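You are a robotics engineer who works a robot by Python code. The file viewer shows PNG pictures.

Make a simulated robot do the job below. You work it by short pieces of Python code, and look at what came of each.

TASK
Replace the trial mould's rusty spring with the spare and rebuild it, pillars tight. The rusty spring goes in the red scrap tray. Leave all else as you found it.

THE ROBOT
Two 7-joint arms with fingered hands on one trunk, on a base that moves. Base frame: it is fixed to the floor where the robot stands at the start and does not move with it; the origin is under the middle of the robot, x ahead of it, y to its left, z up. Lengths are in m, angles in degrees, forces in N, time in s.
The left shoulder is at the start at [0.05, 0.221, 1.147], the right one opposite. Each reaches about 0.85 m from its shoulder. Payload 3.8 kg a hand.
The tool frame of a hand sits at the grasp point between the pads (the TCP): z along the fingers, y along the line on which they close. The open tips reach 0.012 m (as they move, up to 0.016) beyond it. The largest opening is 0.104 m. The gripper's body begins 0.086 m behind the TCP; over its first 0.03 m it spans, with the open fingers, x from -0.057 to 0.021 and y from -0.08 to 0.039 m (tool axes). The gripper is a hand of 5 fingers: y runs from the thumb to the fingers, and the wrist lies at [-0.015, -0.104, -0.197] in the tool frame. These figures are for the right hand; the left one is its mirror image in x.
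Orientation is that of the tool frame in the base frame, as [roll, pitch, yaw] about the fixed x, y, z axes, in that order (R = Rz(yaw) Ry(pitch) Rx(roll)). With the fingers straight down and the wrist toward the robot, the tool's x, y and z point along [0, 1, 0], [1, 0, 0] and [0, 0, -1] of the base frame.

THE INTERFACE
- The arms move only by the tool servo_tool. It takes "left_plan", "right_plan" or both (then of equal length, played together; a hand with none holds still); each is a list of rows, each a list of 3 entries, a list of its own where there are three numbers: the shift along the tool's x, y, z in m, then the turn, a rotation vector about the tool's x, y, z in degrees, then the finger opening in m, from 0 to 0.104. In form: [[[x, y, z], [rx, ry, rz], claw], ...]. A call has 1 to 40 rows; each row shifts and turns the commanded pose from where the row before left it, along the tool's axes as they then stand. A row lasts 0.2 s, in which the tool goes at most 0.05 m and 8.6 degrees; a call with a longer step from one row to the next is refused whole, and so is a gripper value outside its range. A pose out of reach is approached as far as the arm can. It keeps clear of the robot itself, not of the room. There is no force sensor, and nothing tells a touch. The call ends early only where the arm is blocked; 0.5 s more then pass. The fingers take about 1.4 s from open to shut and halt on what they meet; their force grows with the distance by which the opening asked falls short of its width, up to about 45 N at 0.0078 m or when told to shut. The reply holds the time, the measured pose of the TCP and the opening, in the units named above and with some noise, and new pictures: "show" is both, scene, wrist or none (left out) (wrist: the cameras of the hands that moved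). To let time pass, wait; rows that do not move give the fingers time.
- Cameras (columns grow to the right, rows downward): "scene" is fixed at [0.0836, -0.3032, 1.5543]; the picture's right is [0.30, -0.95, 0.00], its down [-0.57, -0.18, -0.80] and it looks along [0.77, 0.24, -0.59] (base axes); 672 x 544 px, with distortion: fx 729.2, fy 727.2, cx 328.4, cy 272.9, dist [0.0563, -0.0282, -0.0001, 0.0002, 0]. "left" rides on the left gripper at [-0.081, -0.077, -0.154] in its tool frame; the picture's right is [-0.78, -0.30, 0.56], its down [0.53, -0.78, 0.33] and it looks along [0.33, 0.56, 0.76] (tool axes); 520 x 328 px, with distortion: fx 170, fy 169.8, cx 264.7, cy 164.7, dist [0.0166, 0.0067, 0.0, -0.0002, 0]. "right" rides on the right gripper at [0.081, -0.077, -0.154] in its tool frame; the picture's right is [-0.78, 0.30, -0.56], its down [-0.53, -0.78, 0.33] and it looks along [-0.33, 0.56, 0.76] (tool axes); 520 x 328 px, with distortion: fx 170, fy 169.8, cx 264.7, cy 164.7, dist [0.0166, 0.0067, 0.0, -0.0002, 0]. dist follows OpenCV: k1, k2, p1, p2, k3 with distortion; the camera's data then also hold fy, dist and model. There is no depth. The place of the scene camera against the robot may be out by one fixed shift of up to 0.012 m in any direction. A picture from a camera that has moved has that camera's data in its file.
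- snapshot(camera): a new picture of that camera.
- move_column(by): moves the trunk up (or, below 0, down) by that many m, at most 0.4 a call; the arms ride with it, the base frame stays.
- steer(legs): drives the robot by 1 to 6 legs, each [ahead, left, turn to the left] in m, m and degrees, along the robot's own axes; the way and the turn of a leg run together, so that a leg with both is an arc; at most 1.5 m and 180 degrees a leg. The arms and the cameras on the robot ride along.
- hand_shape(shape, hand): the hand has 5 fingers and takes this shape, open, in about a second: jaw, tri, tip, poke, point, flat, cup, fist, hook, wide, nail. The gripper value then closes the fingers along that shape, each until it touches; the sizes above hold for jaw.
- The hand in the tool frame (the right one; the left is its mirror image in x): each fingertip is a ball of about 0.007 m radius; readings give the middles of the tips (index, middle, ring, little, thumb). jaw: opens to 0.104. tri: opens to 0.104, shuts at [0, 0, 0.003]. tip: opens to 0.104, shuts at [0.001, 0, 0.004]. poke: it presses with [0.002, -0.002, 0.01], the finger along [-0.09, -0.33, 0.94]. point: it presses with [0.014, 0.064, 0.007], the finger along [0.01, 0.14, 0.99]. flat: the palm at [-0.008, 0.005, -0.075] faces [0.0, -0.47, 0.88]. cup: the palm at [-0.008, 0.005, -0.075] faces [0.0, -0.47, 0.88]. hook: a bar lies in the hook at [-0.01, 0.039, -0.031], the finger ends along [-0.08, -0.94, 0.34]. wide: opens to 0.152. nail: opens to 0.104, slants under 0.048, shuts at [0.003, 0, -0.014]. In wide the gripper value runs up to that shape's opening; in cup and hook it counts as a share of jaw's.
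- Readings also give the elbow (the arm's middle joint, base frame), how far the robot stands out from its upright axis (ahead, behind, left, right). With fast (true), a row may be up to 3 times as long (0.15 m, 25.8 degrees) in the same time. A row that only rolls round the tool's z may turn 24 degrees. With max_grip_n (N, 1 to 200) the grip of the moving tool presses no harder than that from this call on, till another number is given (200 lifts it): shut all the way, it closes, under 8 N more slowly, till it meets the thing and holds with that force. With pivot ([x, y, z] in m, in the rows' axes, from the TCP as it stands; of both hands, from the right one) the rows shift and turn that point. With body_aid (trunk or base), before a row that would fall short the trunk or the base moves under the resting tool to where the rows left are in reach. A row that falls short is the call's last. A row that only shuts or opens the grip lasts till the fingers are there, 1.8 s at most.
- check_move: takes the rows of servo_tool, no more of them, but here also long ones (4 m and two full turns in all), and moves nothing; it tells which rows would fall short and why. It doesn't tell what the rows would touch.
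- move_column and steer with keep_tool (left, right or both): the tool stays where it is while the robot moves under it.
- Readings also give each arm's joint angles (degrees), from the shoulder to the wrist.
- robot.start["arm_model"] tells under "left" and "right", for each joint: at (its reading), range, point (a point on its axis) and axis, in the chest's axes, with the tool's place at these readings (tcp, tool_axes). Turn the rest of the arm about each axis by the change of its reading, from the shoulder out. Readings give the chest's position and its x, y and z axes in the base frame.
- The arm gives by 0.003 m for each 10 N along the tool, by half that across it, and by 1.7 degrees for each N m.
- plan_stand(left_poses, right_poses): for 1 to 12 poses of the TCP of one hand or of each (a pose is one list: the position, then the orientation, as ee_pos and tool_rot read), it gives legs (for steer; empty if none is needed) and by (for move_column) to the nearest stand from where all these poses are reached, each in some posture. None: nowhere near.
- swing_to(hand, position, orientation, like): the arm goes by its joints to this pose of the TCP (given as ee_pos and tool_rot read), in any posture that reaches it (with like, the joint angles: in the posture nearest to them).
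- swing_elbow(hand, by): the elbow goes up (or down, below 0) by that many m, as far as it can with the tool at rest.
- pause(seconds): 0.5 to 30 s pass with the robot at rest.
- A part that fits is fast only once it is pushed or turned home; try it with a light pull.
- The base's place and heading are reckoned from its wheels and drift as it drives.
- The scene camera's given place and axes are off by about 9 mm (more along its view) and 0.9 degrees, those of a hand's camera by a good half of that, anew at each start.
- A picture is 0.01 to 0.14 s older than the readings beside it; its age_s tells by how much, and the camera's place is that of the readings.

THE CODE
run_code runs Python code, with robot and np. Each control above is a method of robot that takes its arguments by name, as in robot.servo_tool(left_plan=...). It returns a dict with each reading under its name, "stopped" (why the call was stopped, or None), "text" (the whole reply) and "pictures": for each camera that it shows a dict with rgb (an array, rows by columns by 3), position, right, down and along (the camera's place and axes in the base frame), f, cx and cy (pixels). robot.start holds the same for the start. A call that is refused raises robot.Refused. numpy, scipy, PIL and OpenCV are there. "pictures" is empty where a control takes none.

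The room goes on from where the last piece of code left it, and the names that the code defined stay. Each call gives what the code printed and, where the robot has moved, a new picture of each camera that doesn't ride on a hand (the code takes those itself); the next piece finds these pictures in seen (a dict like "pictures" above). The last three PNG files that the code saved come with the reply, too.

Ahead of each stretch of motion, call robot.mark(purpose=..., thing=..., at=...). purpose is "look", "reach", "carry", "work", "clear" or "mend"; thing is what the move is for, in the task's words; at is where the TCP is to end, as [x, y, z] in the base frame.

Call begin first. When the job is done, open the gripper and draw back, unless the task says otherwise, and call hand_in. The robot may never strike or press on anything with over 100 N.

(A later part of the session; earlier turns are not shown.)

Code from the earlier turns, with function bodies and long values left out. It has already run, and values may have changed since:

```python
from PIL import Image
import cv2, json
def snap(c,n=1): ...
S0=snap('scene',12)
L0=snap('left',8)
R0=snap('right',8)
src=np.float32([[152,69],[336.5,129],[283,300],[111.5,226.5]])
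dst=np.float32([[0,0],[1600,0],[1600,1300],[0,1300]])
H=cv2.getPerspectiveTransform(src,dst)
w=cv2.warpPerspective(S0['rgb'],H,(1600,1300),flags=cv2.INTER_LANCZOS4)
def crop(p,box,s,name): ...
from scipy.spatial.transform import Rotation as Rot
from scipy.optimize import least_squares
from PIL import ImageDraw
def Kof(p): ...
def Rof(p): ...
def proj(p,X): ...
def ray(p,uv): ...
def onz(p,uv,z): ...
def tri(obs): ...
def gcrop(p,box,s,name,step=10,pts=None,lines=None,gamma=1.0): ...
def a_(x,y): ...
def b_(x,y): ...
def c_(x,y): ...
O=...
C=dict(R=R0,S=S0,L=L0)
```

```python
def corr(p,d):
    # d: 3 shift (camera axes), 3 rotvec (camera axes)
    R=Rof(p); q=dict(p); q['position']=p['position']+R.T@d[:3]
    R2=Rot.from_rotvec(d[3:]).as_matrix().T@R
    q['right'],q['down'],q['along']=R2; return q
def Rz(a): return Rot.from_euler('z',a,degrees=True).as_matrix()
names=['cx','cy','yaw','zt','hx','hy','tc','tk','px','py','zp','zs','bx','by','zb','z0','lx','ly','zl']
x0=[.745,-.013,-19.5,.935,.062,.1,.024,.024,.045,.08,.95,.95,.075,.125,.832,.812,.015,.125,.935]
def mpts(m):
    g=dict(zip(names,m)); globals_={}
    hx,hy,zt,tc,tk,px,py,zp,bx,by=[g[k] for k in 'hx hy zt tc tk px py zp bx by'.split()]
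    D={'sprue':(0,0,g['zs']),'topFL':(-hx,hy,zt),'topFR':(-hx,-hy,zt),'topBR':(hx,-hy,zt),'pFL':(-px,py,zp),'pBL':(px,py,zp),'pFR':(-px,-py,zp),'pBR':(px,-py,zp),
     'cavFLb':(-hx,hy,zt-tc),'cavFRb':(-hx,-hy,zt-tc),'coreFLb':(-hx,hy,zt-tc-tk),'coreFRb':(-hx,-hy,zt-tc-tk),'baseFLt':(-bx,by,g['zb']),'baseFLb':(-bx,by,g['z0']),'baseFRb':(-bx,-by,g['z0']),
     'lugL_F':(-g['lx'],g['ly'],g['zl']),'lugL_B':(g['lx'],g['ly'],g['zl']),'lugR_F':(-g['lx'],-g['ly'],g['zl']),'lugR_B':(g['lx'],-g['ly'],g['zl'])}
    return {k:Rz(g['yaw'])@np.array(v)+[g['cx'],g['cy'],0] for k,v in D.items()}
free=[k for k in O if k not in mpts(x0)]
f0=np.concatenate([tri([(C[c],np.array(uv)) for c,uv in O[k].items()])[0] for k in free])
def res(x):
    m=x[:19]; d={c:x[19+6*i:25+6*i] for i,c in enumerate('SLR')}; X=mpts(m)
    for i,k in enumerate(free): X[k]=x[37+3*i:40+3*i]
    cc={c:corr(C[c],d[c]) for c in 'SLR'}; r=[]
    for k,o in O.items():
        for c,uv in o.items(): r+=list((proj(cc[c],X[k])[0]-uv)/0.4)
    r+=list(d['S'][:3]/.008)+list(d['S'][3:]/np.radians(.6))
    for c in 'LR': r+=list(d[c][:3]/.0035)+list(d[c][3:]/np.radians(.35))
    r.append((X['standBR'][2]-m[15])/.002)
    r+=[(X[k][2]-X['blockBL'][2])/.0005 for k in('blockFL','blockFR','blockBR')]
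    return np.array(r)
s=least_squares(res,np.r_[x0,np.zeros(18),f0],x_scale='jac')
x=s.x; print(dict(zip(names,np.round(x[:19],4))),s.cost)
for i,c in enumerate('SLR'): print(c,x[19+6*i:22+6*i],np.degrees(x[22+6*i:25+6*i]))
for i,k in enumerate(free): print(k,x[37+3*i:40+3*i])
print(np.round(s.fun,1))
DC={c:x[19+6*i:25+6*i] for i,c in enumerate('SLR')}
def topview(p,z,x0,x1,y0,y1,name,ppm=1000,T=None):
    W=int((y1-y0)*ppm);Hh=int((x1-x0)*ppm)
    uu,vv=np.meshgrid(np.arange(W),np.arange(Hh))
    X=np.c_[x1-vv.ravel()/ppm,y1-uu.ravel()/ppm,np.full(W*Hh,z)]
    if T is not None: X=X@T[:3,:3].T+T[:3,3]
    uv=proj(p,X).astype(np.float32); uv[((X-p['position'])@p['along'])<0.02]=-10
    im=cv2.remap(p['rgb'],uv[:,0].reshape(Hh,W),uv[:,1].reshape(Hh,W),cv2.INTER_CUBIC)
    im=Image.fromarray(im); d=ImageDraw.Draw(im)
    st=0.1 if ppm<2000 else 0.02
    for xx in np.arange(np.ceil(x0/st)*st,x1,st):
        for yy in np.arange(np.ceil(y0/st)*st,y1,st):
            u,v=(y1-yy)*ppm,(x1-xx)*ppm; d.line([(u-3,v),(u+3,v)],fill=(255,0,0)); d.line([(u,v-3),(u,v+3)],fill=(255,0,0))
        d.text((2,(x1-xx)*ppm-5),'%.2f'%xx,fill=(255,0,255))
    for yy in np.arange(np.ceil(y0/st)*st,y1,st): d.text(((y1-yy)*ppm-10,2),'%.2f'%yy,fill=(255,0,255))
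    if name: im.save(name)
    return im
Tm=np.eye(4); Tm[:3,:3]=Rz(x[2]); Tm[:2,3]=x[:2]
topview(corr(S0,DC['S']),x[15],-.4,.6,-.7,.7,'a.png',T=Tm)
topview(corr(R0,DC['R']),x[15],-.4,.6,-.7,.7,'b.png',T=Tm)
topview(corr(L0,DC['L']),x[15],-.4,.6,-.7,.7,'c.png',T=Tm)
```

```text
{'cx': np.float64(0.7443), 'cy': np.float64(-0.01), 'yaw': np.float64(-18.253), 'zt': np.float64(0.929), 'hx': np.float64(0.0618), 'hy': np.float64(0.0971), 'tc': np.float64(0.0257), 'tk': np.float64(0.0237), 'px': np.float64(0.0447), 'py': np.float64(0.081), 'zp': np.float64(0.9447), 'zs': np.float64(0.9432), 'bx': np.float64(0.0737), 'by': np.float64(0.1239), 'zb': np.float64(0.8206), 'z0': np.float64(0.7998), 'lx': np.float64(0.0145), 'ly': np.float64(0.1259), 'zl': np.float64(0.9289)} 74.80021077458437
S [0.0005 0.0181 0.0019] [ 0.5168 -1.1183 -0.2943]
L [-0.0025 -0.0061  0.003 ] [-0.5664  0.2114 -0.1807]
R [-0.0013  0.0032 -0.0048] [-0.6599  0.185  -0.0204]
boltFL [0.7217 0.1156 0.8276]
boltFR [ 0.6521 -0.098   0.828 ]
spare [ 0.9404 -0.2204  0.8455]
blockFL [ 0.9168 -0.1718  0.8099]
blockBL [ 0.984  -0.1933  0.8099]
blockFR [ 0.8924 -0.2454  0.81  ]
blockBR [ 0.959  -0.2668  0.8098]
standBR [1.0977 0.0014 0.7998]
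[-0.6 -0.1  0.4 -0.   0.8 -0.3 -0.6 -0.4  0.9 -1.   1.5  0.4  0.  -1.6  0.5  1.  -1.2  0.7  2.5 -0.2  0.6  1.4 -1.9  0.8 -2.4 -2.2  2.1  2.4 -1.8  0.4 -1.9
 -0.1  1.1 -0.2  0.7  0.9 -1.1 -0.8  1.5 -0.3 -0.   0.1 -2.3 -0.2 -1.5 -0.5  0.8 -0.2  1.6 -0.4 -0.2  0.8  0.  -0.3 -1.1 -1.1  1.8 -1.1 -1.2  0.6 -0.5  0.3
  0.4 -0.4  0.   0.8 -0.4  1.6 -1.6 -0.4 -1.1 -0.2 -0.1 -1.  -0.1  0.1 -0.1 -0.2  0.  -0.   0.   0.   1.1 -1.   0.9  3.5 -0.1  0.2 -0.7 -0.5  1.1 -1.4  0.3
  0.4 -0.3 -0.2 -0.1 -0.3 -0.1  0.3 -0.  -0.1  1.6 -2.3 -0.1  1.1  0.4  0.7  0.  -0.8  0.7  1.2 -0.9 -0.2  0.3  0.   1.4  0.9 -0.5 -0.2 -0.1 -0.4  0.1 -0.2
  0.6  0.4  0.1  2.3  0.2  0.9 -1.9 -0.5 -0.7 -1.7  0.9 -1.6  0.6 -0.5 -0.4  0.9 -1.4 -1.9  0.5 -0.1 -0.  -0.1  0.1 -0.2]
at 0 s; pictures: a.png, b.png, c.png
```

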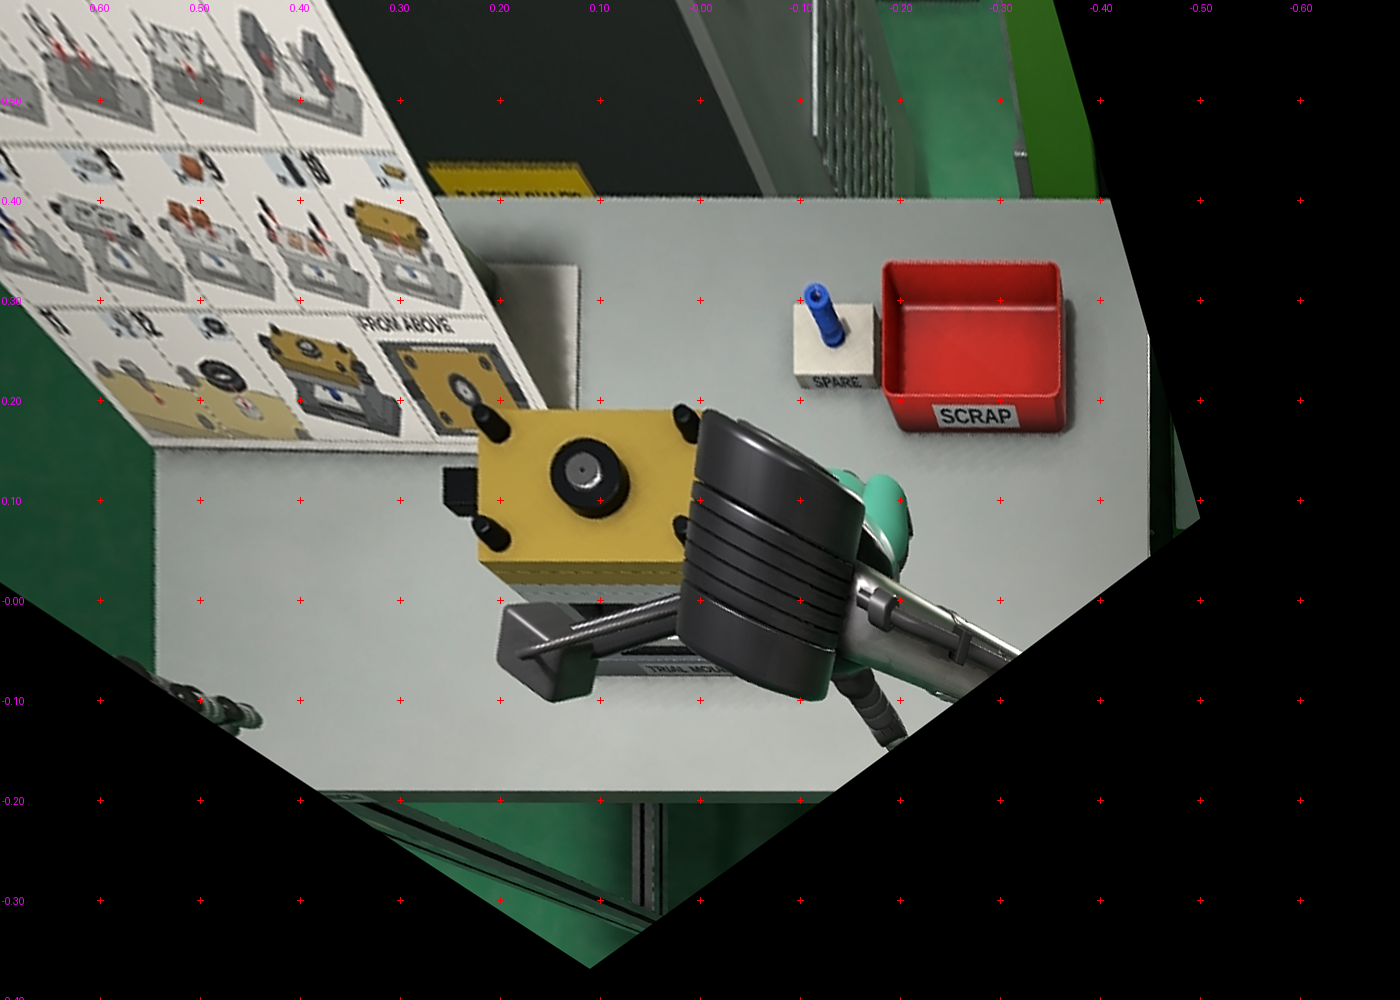

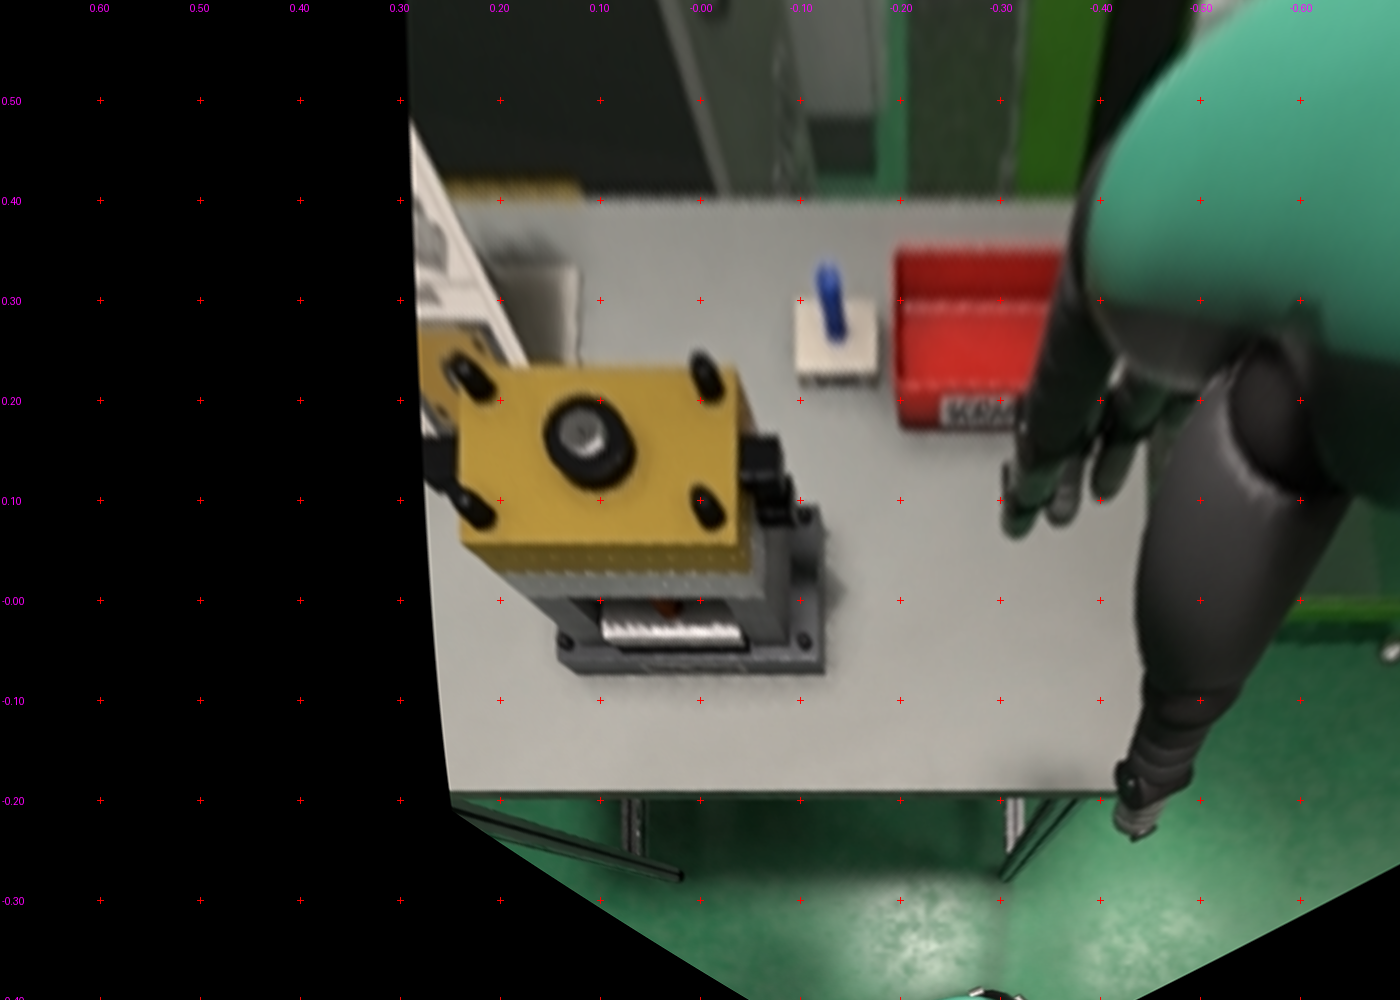

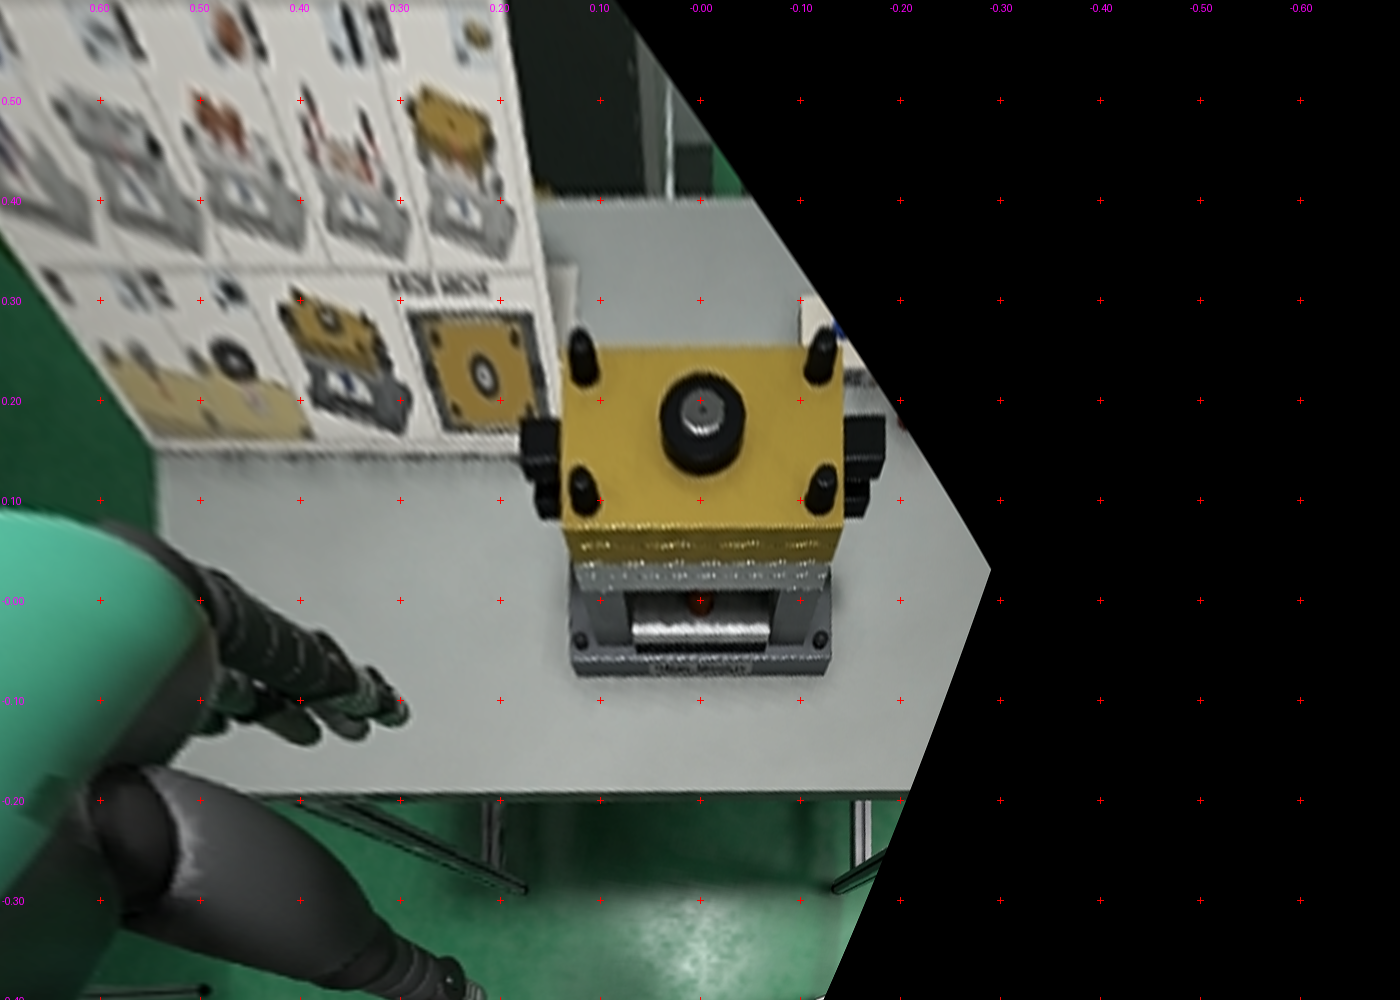

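```python
AM=robot.start['arm_model']
def rotm(a,th):
    K=np.array([[0,-a[2],a[1]],[a[2],0,-a[0]],[-a[1],a[0],0]]); return np.eye(3)+np.sin(th)*K+(1-np.cos(th))*K@K
AMn={h:dict(at=np.array(m['at']),rg=np.array(m['range']),pt=np.array(m['point']),ax=np.array(m['axis'])/np.linalg.norm(m['axis'],axis=1)[:,None],tcp=np.array(m['tcp']),R=Rot.from_matrix(np.array(m['tool_axes']).T).as_matrix()) for h,m in AM.items()}
def fk(h,q):
    m=AMn[h]; R=np.eye(3); t=np.zeros(3); ax=[];pt=[]
    for i in range(7):
        ax.append(R@m['ax'][i]); pt.append(R@m['pt'][i]+t)
        Ri=rotm(m['ax'][i],np.radians(q[i]-m['at'][i])); ti=m['pt'][i]-Ri@m['pt'][i]
        t=R@ti+t; R=R@Ri
    return R@m['tcp']+t,R@m['R'],np.array(ax),np.array(pt)
def ik(h,p,R,q0,it=60,mg=3):
    q=np.array(q0,float); rg=AMn[h]['rg']; mid=rg.mean(1); half=(rg[:,1]-rg[:,0])/2
    for k in range(it):
        pp,RR,ax,pt=fk(h,q)
        e=np.r_[p-pp,.3*Rot.from_matrix(R@RR.T).as_rotvec()]
        if np.linalg.norm(e)<3e-4 and k>3: return q,True
        J=np.r_[np.cross(ax,pp-pt).T,.3*ax.T]
        s=(q-mid)/half; W=np.diag(1/(1+30*s**10))
        Ji=W@J.T@np.linalg.inv(J@W@J.T+1e-4*np.eye(6))
        dq=Ji@e+(np.eye(7)-Ji@J)@(-.1*s**7)*(k<it-15)
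        dq*=min(1,.3/np.abs(dq).max())
        q=np.clip(q+np.degrees(dq),rg[:,0]+mg,rg[:,1]-mg)
    return q,np.linalg.norm(e)<1e-3
RD=np.array([[0,1,0],[1,0,0],[0,0,-1.]]).T
Rc=np.array(robot.start['chest axes']).T
def test(dist,voff,dz):
    ch=np.array([-dist+.0104,voff,1.1524+dz])
    def I(h,p,R,q0): return ik(h,Rc.T@(np.array(p)-ch),Rc.T@R,q0)
    out=[]
    for nm,c in dict(m=(0,0,.9),up=(0,0,1.0),l=(-.07,.30,.812),lu=(-.07,.30,.98),r=(-.07,-.29,.812),ru=(-.07,-.29,.98)).items():
        for h,sg in(('left',1),('right',-1)):
            q,ok=I(h,np.array(c)+[0,sg*.112,0],RD,AMn[h]['at']); 
            if not ok: out.append(nm+h[0])
    for nm,c in dict(spare=(.25,-.138,.835),tray=(.235,-.28,.86)).items():
        q,ok=I('right',c,RD,AMn['right']['at'])
        if not ok: out.append(nm)
    rr=[]
    for u in(-.045,.045):
        q0,ok=I('right',(u,-.081,.93),RD,AMn['right']['at']); lim=[]
        for sg in(-1,1):
            q=q0;a=0
            while abs(a)<250:
                q,ok=I('right',(u,-.081,.93),Rz(a+sg*10)@RD,q)
                if not ok:break
                a+=sg*10
            lim.append(a)
        rr.append(lim)
    print(dist,voff,dz,out,rr)
for dist in(.42,.48,.54):
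    for dz in(0,.1,.2): test(dist,0,dz)
print(robot.start['text'])
for z in(.2,.3,.4,.5): print(z,onz(corr(R0,DC['R']),(60,248),z),onz(corr(L0,DC['L']),(460,275),z))
print(onz(corr(R0,DC['R']),(68,113),0),onz(corr(R0,DC['R']),(188,229),0))
```

```text
0.42 0 0 [] [[0, 0], [-120, 220]]
0.42 0 0.1 [] [[-60, 250], [-60, 220]]
0.42 0 0.2 [] [[-80, 250], [-80, 220]]
0.48 0 0 [] [[-110, 230], [-120, 190]]
0.48 0 0.1 [] [[-60, 230], [-70, 200]]
0.48 0 0.2 ['spare', 'tray'] [[-80, 230], [-100, 150]]
0.54 0 0 ['spare', 'tray'] [[-120, 210], [-110, 130]]
0.54 0 0.1 ['spare', 'tray'] [[-60, 210], [-80, 120]]
0.54 0 0.2 ['lr', 'spare', 'tray'] [[-90, 200], [-90, 100]]
time_s: 0.0
left_ee_pos: [0.4684, 0.193, 1.0649]
left_tool_rot: [180.0, -0.1, 90.0]
left_finger_gap: 0.1038
left_shape: jaw
left_fingertips: [[-0.0063, 0.0581, 0.0024], [0.0108, 0.059, 0.0034], [0.0278, 0.0606, -0.0001], [0.0427, 0.0571, -0.0193], [0.0, -0.0598, 0.0021]]
left_joint angles: [58.8, 40.3, -22.4, 126.5, 47.8, -115.1, 43.1]
left_elbow: [0.2452, 0.3982, 1.0228]
right_ee_pos: [0.4167, -0.2209, 1.0868]
right_tool_rot: [179.9, 0.0, 89.9]
right_finger_gap: 0.1035
right_shape: jaw
right_fingertips: [[0.0056, 0.0574, 0.0037], [-0.0105, 0.0589, 0.0043], [-0.0275, 0.0587, 0.0], [-0.0432, 0.0566, -0.0186], [-0.0008, -0.0589, 0.0018]]
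right_joint angles: [59.3, 52.5, -17.2, 134.6, 62.7, -114.8, 49.0]
right_elbow: [0.2122, -0.4478, 1.054]
trunk travel left (down, up): [-0.225, 0.231]
robot x, y, heading: [-0.0, 0.0025, -0.0]
stands out: [0.544, 0.316, 0.478, 0.526]
chest position: [0.0104, 0.0006, 1.1524]
chest axes: [[0.99, 0.0, -0.1411], [0.0, 1.0, 0.0], [0.1411, 0.0, 0.99]]
0.2 [0.2284 0.0659 0.2   ] [ 0.2263 -0.0111  0.2   ]
0.3 [0.2385 0.0464 0.3   ] [0.2431 0.001  0.3   ]
0.4 [0.2487 0.0269 0.4   ] [0.2598 0.013  0.4   ]
0.5 [0.2589 0.0074 0.5   ] [0.2766 0.0251 0.5   ]
[0.7676 0.5186 0.    ] [ 0.4687 -0.3491  0.    ]
at 0 s; pictures: none, as the robot has not moved
```

```python
th=-18.25; tgt=np.array([.7443,-.01,0])+Rz(th)@np.array([-.485,0,0]); d=tgt-np.array([0,.0025,0])
leg=Rz(-th/2)@d/np.sinc(np.radians(th/2)/np.pi); print(tgt,leg)
robot.mark(purpose='reach',thing='trial mould',at=list(map(float,tgt+Rz(th)@np.array([.4167,-.2209,1.0868]))))
r=robot.steer(legs=[[float(leg[0]),float(leg[1]),th]]); print(r['text'])
S1=snap('scene',8); L1=snap('left',8); R1=snap('right',8)
print(S1['position'],S1['along'])
Image.fromarray(L1['rgb']).resize((1300,820),Image.LANCZOS).save('l.png')
Image.fromarray(R1['rgb']).resize((1300,820),Image.LANCZOS).save('r.png')
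```

```text
[0.2837 0.1419 0.    ] [0.2591 0.1834 0.    ]
time_s: 3.1
left_ee_pos: [0.7891, 0.1716, 1.0638]
left_tool_rot: [-179.9, 0.0, 71.1]
left_finger_gap: 0.1038
left_shape: jaw
left_fingertips: [[-0.0063, 0.0581, 0.0024], [0.0108, 0.059, 0.0034], [0.0278, 0.0606, -0.0001], [0.0427, 0.0571, -0.0193], [0.0, -0.0598, 0.0021]]
left_joint angles: [58.8, 40.3, -22.5, 126.4, 47.8, -115.1, 43.1]
left_elbow: [0.6448, 0.4409, 1.0226]
right_ee_pos: [0.6051, -0.2028, 1.0868]
right_tool_rot: [-179.8, 0.0, 71.1]
right_finger_gap: 0.1035
right_shape: jaw
right_fingertips: [[0.0056, 0.0574, 0.0037], [-0.0105, 0.0589, 0.0043], [-0.0275, 0.0587, 0.0], [-0.0432, 0.0566, -0.0186], [-0.0008, -0.0589, 0.0018]]
right_joint angles: [59.3, 52.5, -17.3, 134.5, 62.7, -114.7, 49.0]
right_elbow: [0.3367, -0.3529, 1.0519]
trunk travel left (down, up): [-0.225, 0.231]
robot x, y, heading: [0.2792, 0.1417, -19.0]
stands out: [0.545, 0.344, 0.478, 0.526]
chest position: [0.2933, 0.1373, 1.1516]
chest axes: [[0.9366, -0.3206, -0.1416], [0.3238, 0.9461, -0.0003], [0.1341, -0.0456, 0.9899]]
[ 0.0836 -0.3032  1.5543] [ 0.7679  0.24   -0.5939]
at 3 s; pictures: scene, l.png, r.png
```

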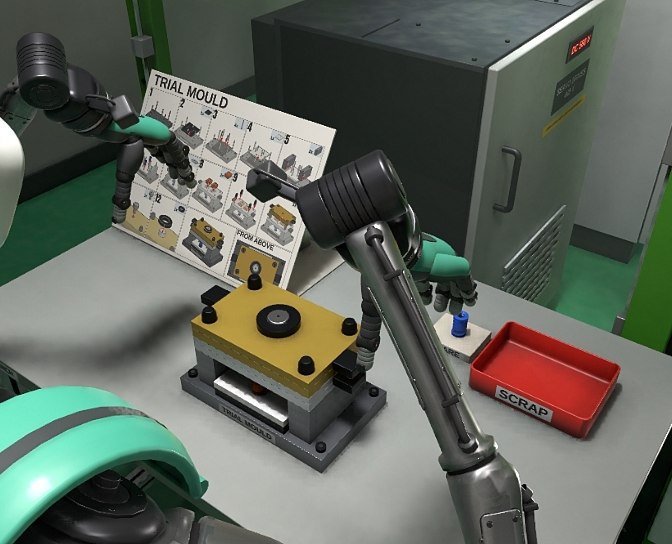

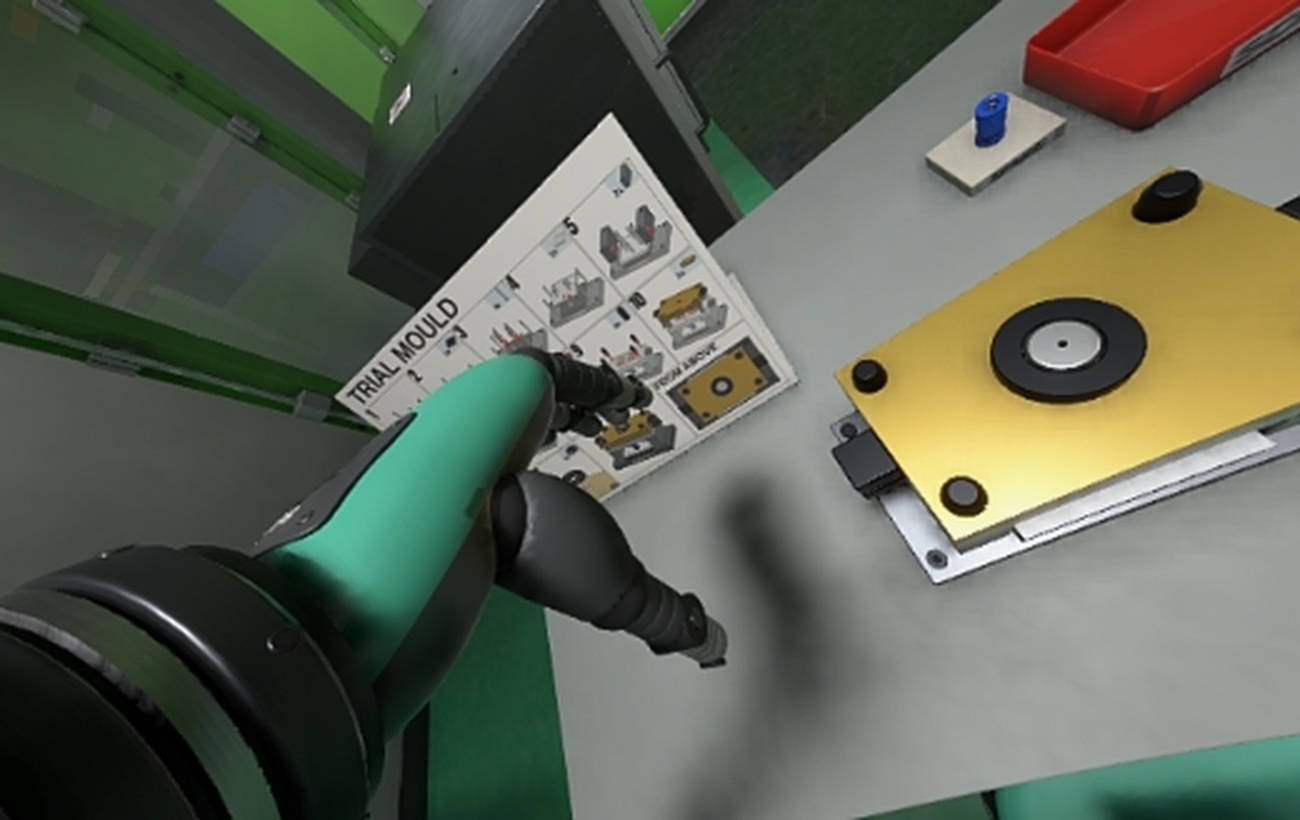

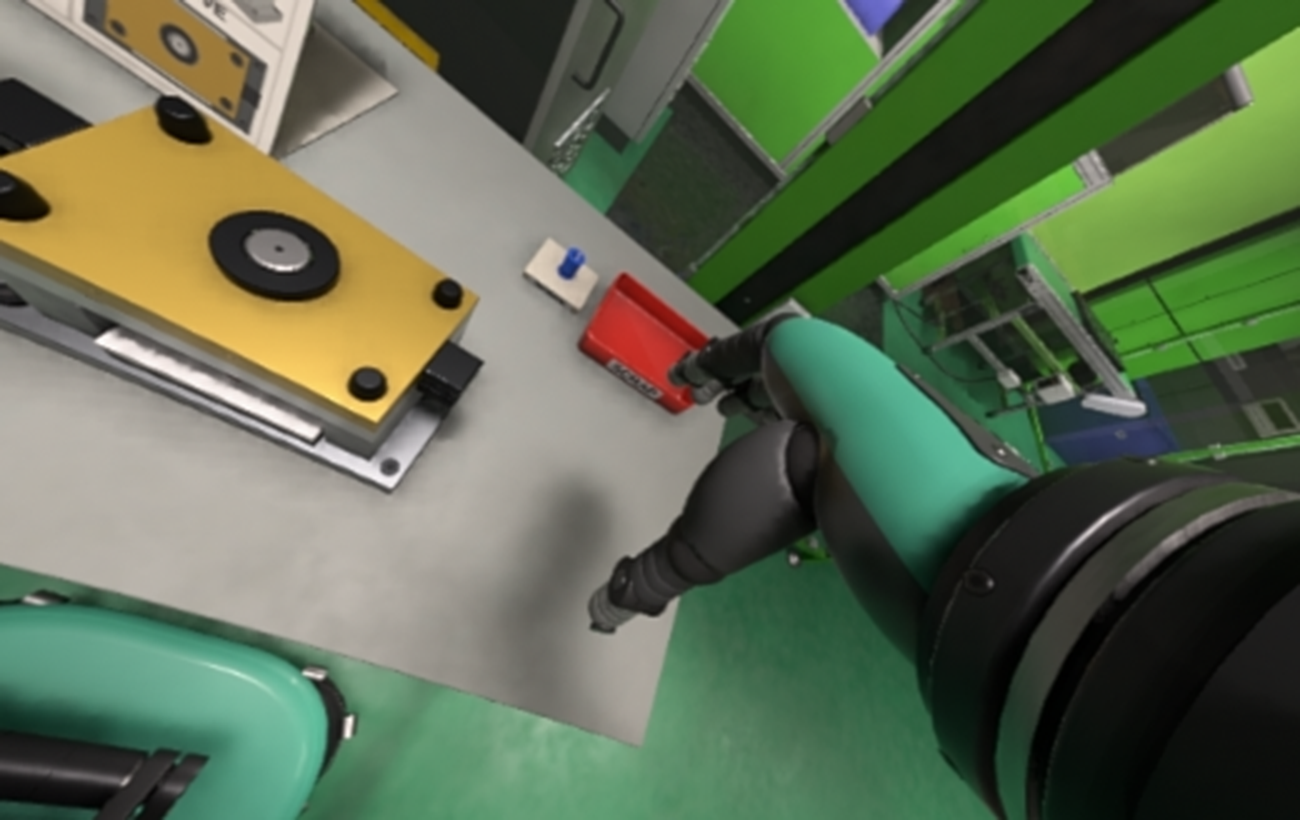

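```python
def snap(c,n=1):
    ims=[];ps=[];Rs=[];tp={'left':[],'right':[]};tr={'left':[],'right':[]}
    for i in range(n):
        r=robot.snapshot(camera=c); p=r['pictures'][c]; ims.append(p['rgb'].astype(np.float32)); ps.append(p['position']); Rs.append([p['right'],p['down'],p['along']])
        for h in tp:
            if h+'_ee_pos' in r: tp[h].append(r[h+'_ee_pos']); tr[h].append(Rot.from_euler('xyz',r[h+'_tool_rot'],degrees=True).as_matrix())
    p=dict(p); p['f32']=np.mean(ims,0); p['rgb']=np.clip(p['f32']+.5,0,255).astype(np.uint8); p['position']=np.mean(ps,0); p['right'],p['down'],p['along']=np.mean(Rs,0)
    p['sd']=np.std(ps,0); p['cam']=c
    if tp['left']:
        p['tp']={h:np.mean(tp[h],0) for h in tp}; p['tR']={h:Rot.from_matrix(np.mean(tr[h],0)).as_matrix() for h in tp}
        p['tips']={h:np.array(r[h+'_fingertips']) for h in tp}; p['tsd']={h:np.std(tp[h],0) for h in tp}
    return p
import time; t0=time.time()
S1=snap('scene',10); L1=snap('left',10); R1=snap('right',10); print(time.time()-t0)
print(robot.snapshot(camera='left').keys())
print(L1['sd'],L1.get('tsd'),L1.get('tp'))
gcrop(R1,(0,0,280,210),5,'a.png',gamma=.7)
gcrop(S1,(170,260,400,480),6,'b.png',gamma=.7)
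gcrop(L1,(300,20,520,245),6,'c.png',gamma=.7)
```

```text
9.574283838272095
dict_keys(['stopped', 'text', 'taken', 'pictures'])
[0. 0. 0.] None None
at 3 s; pictures: a.png, b.png, c.png
```

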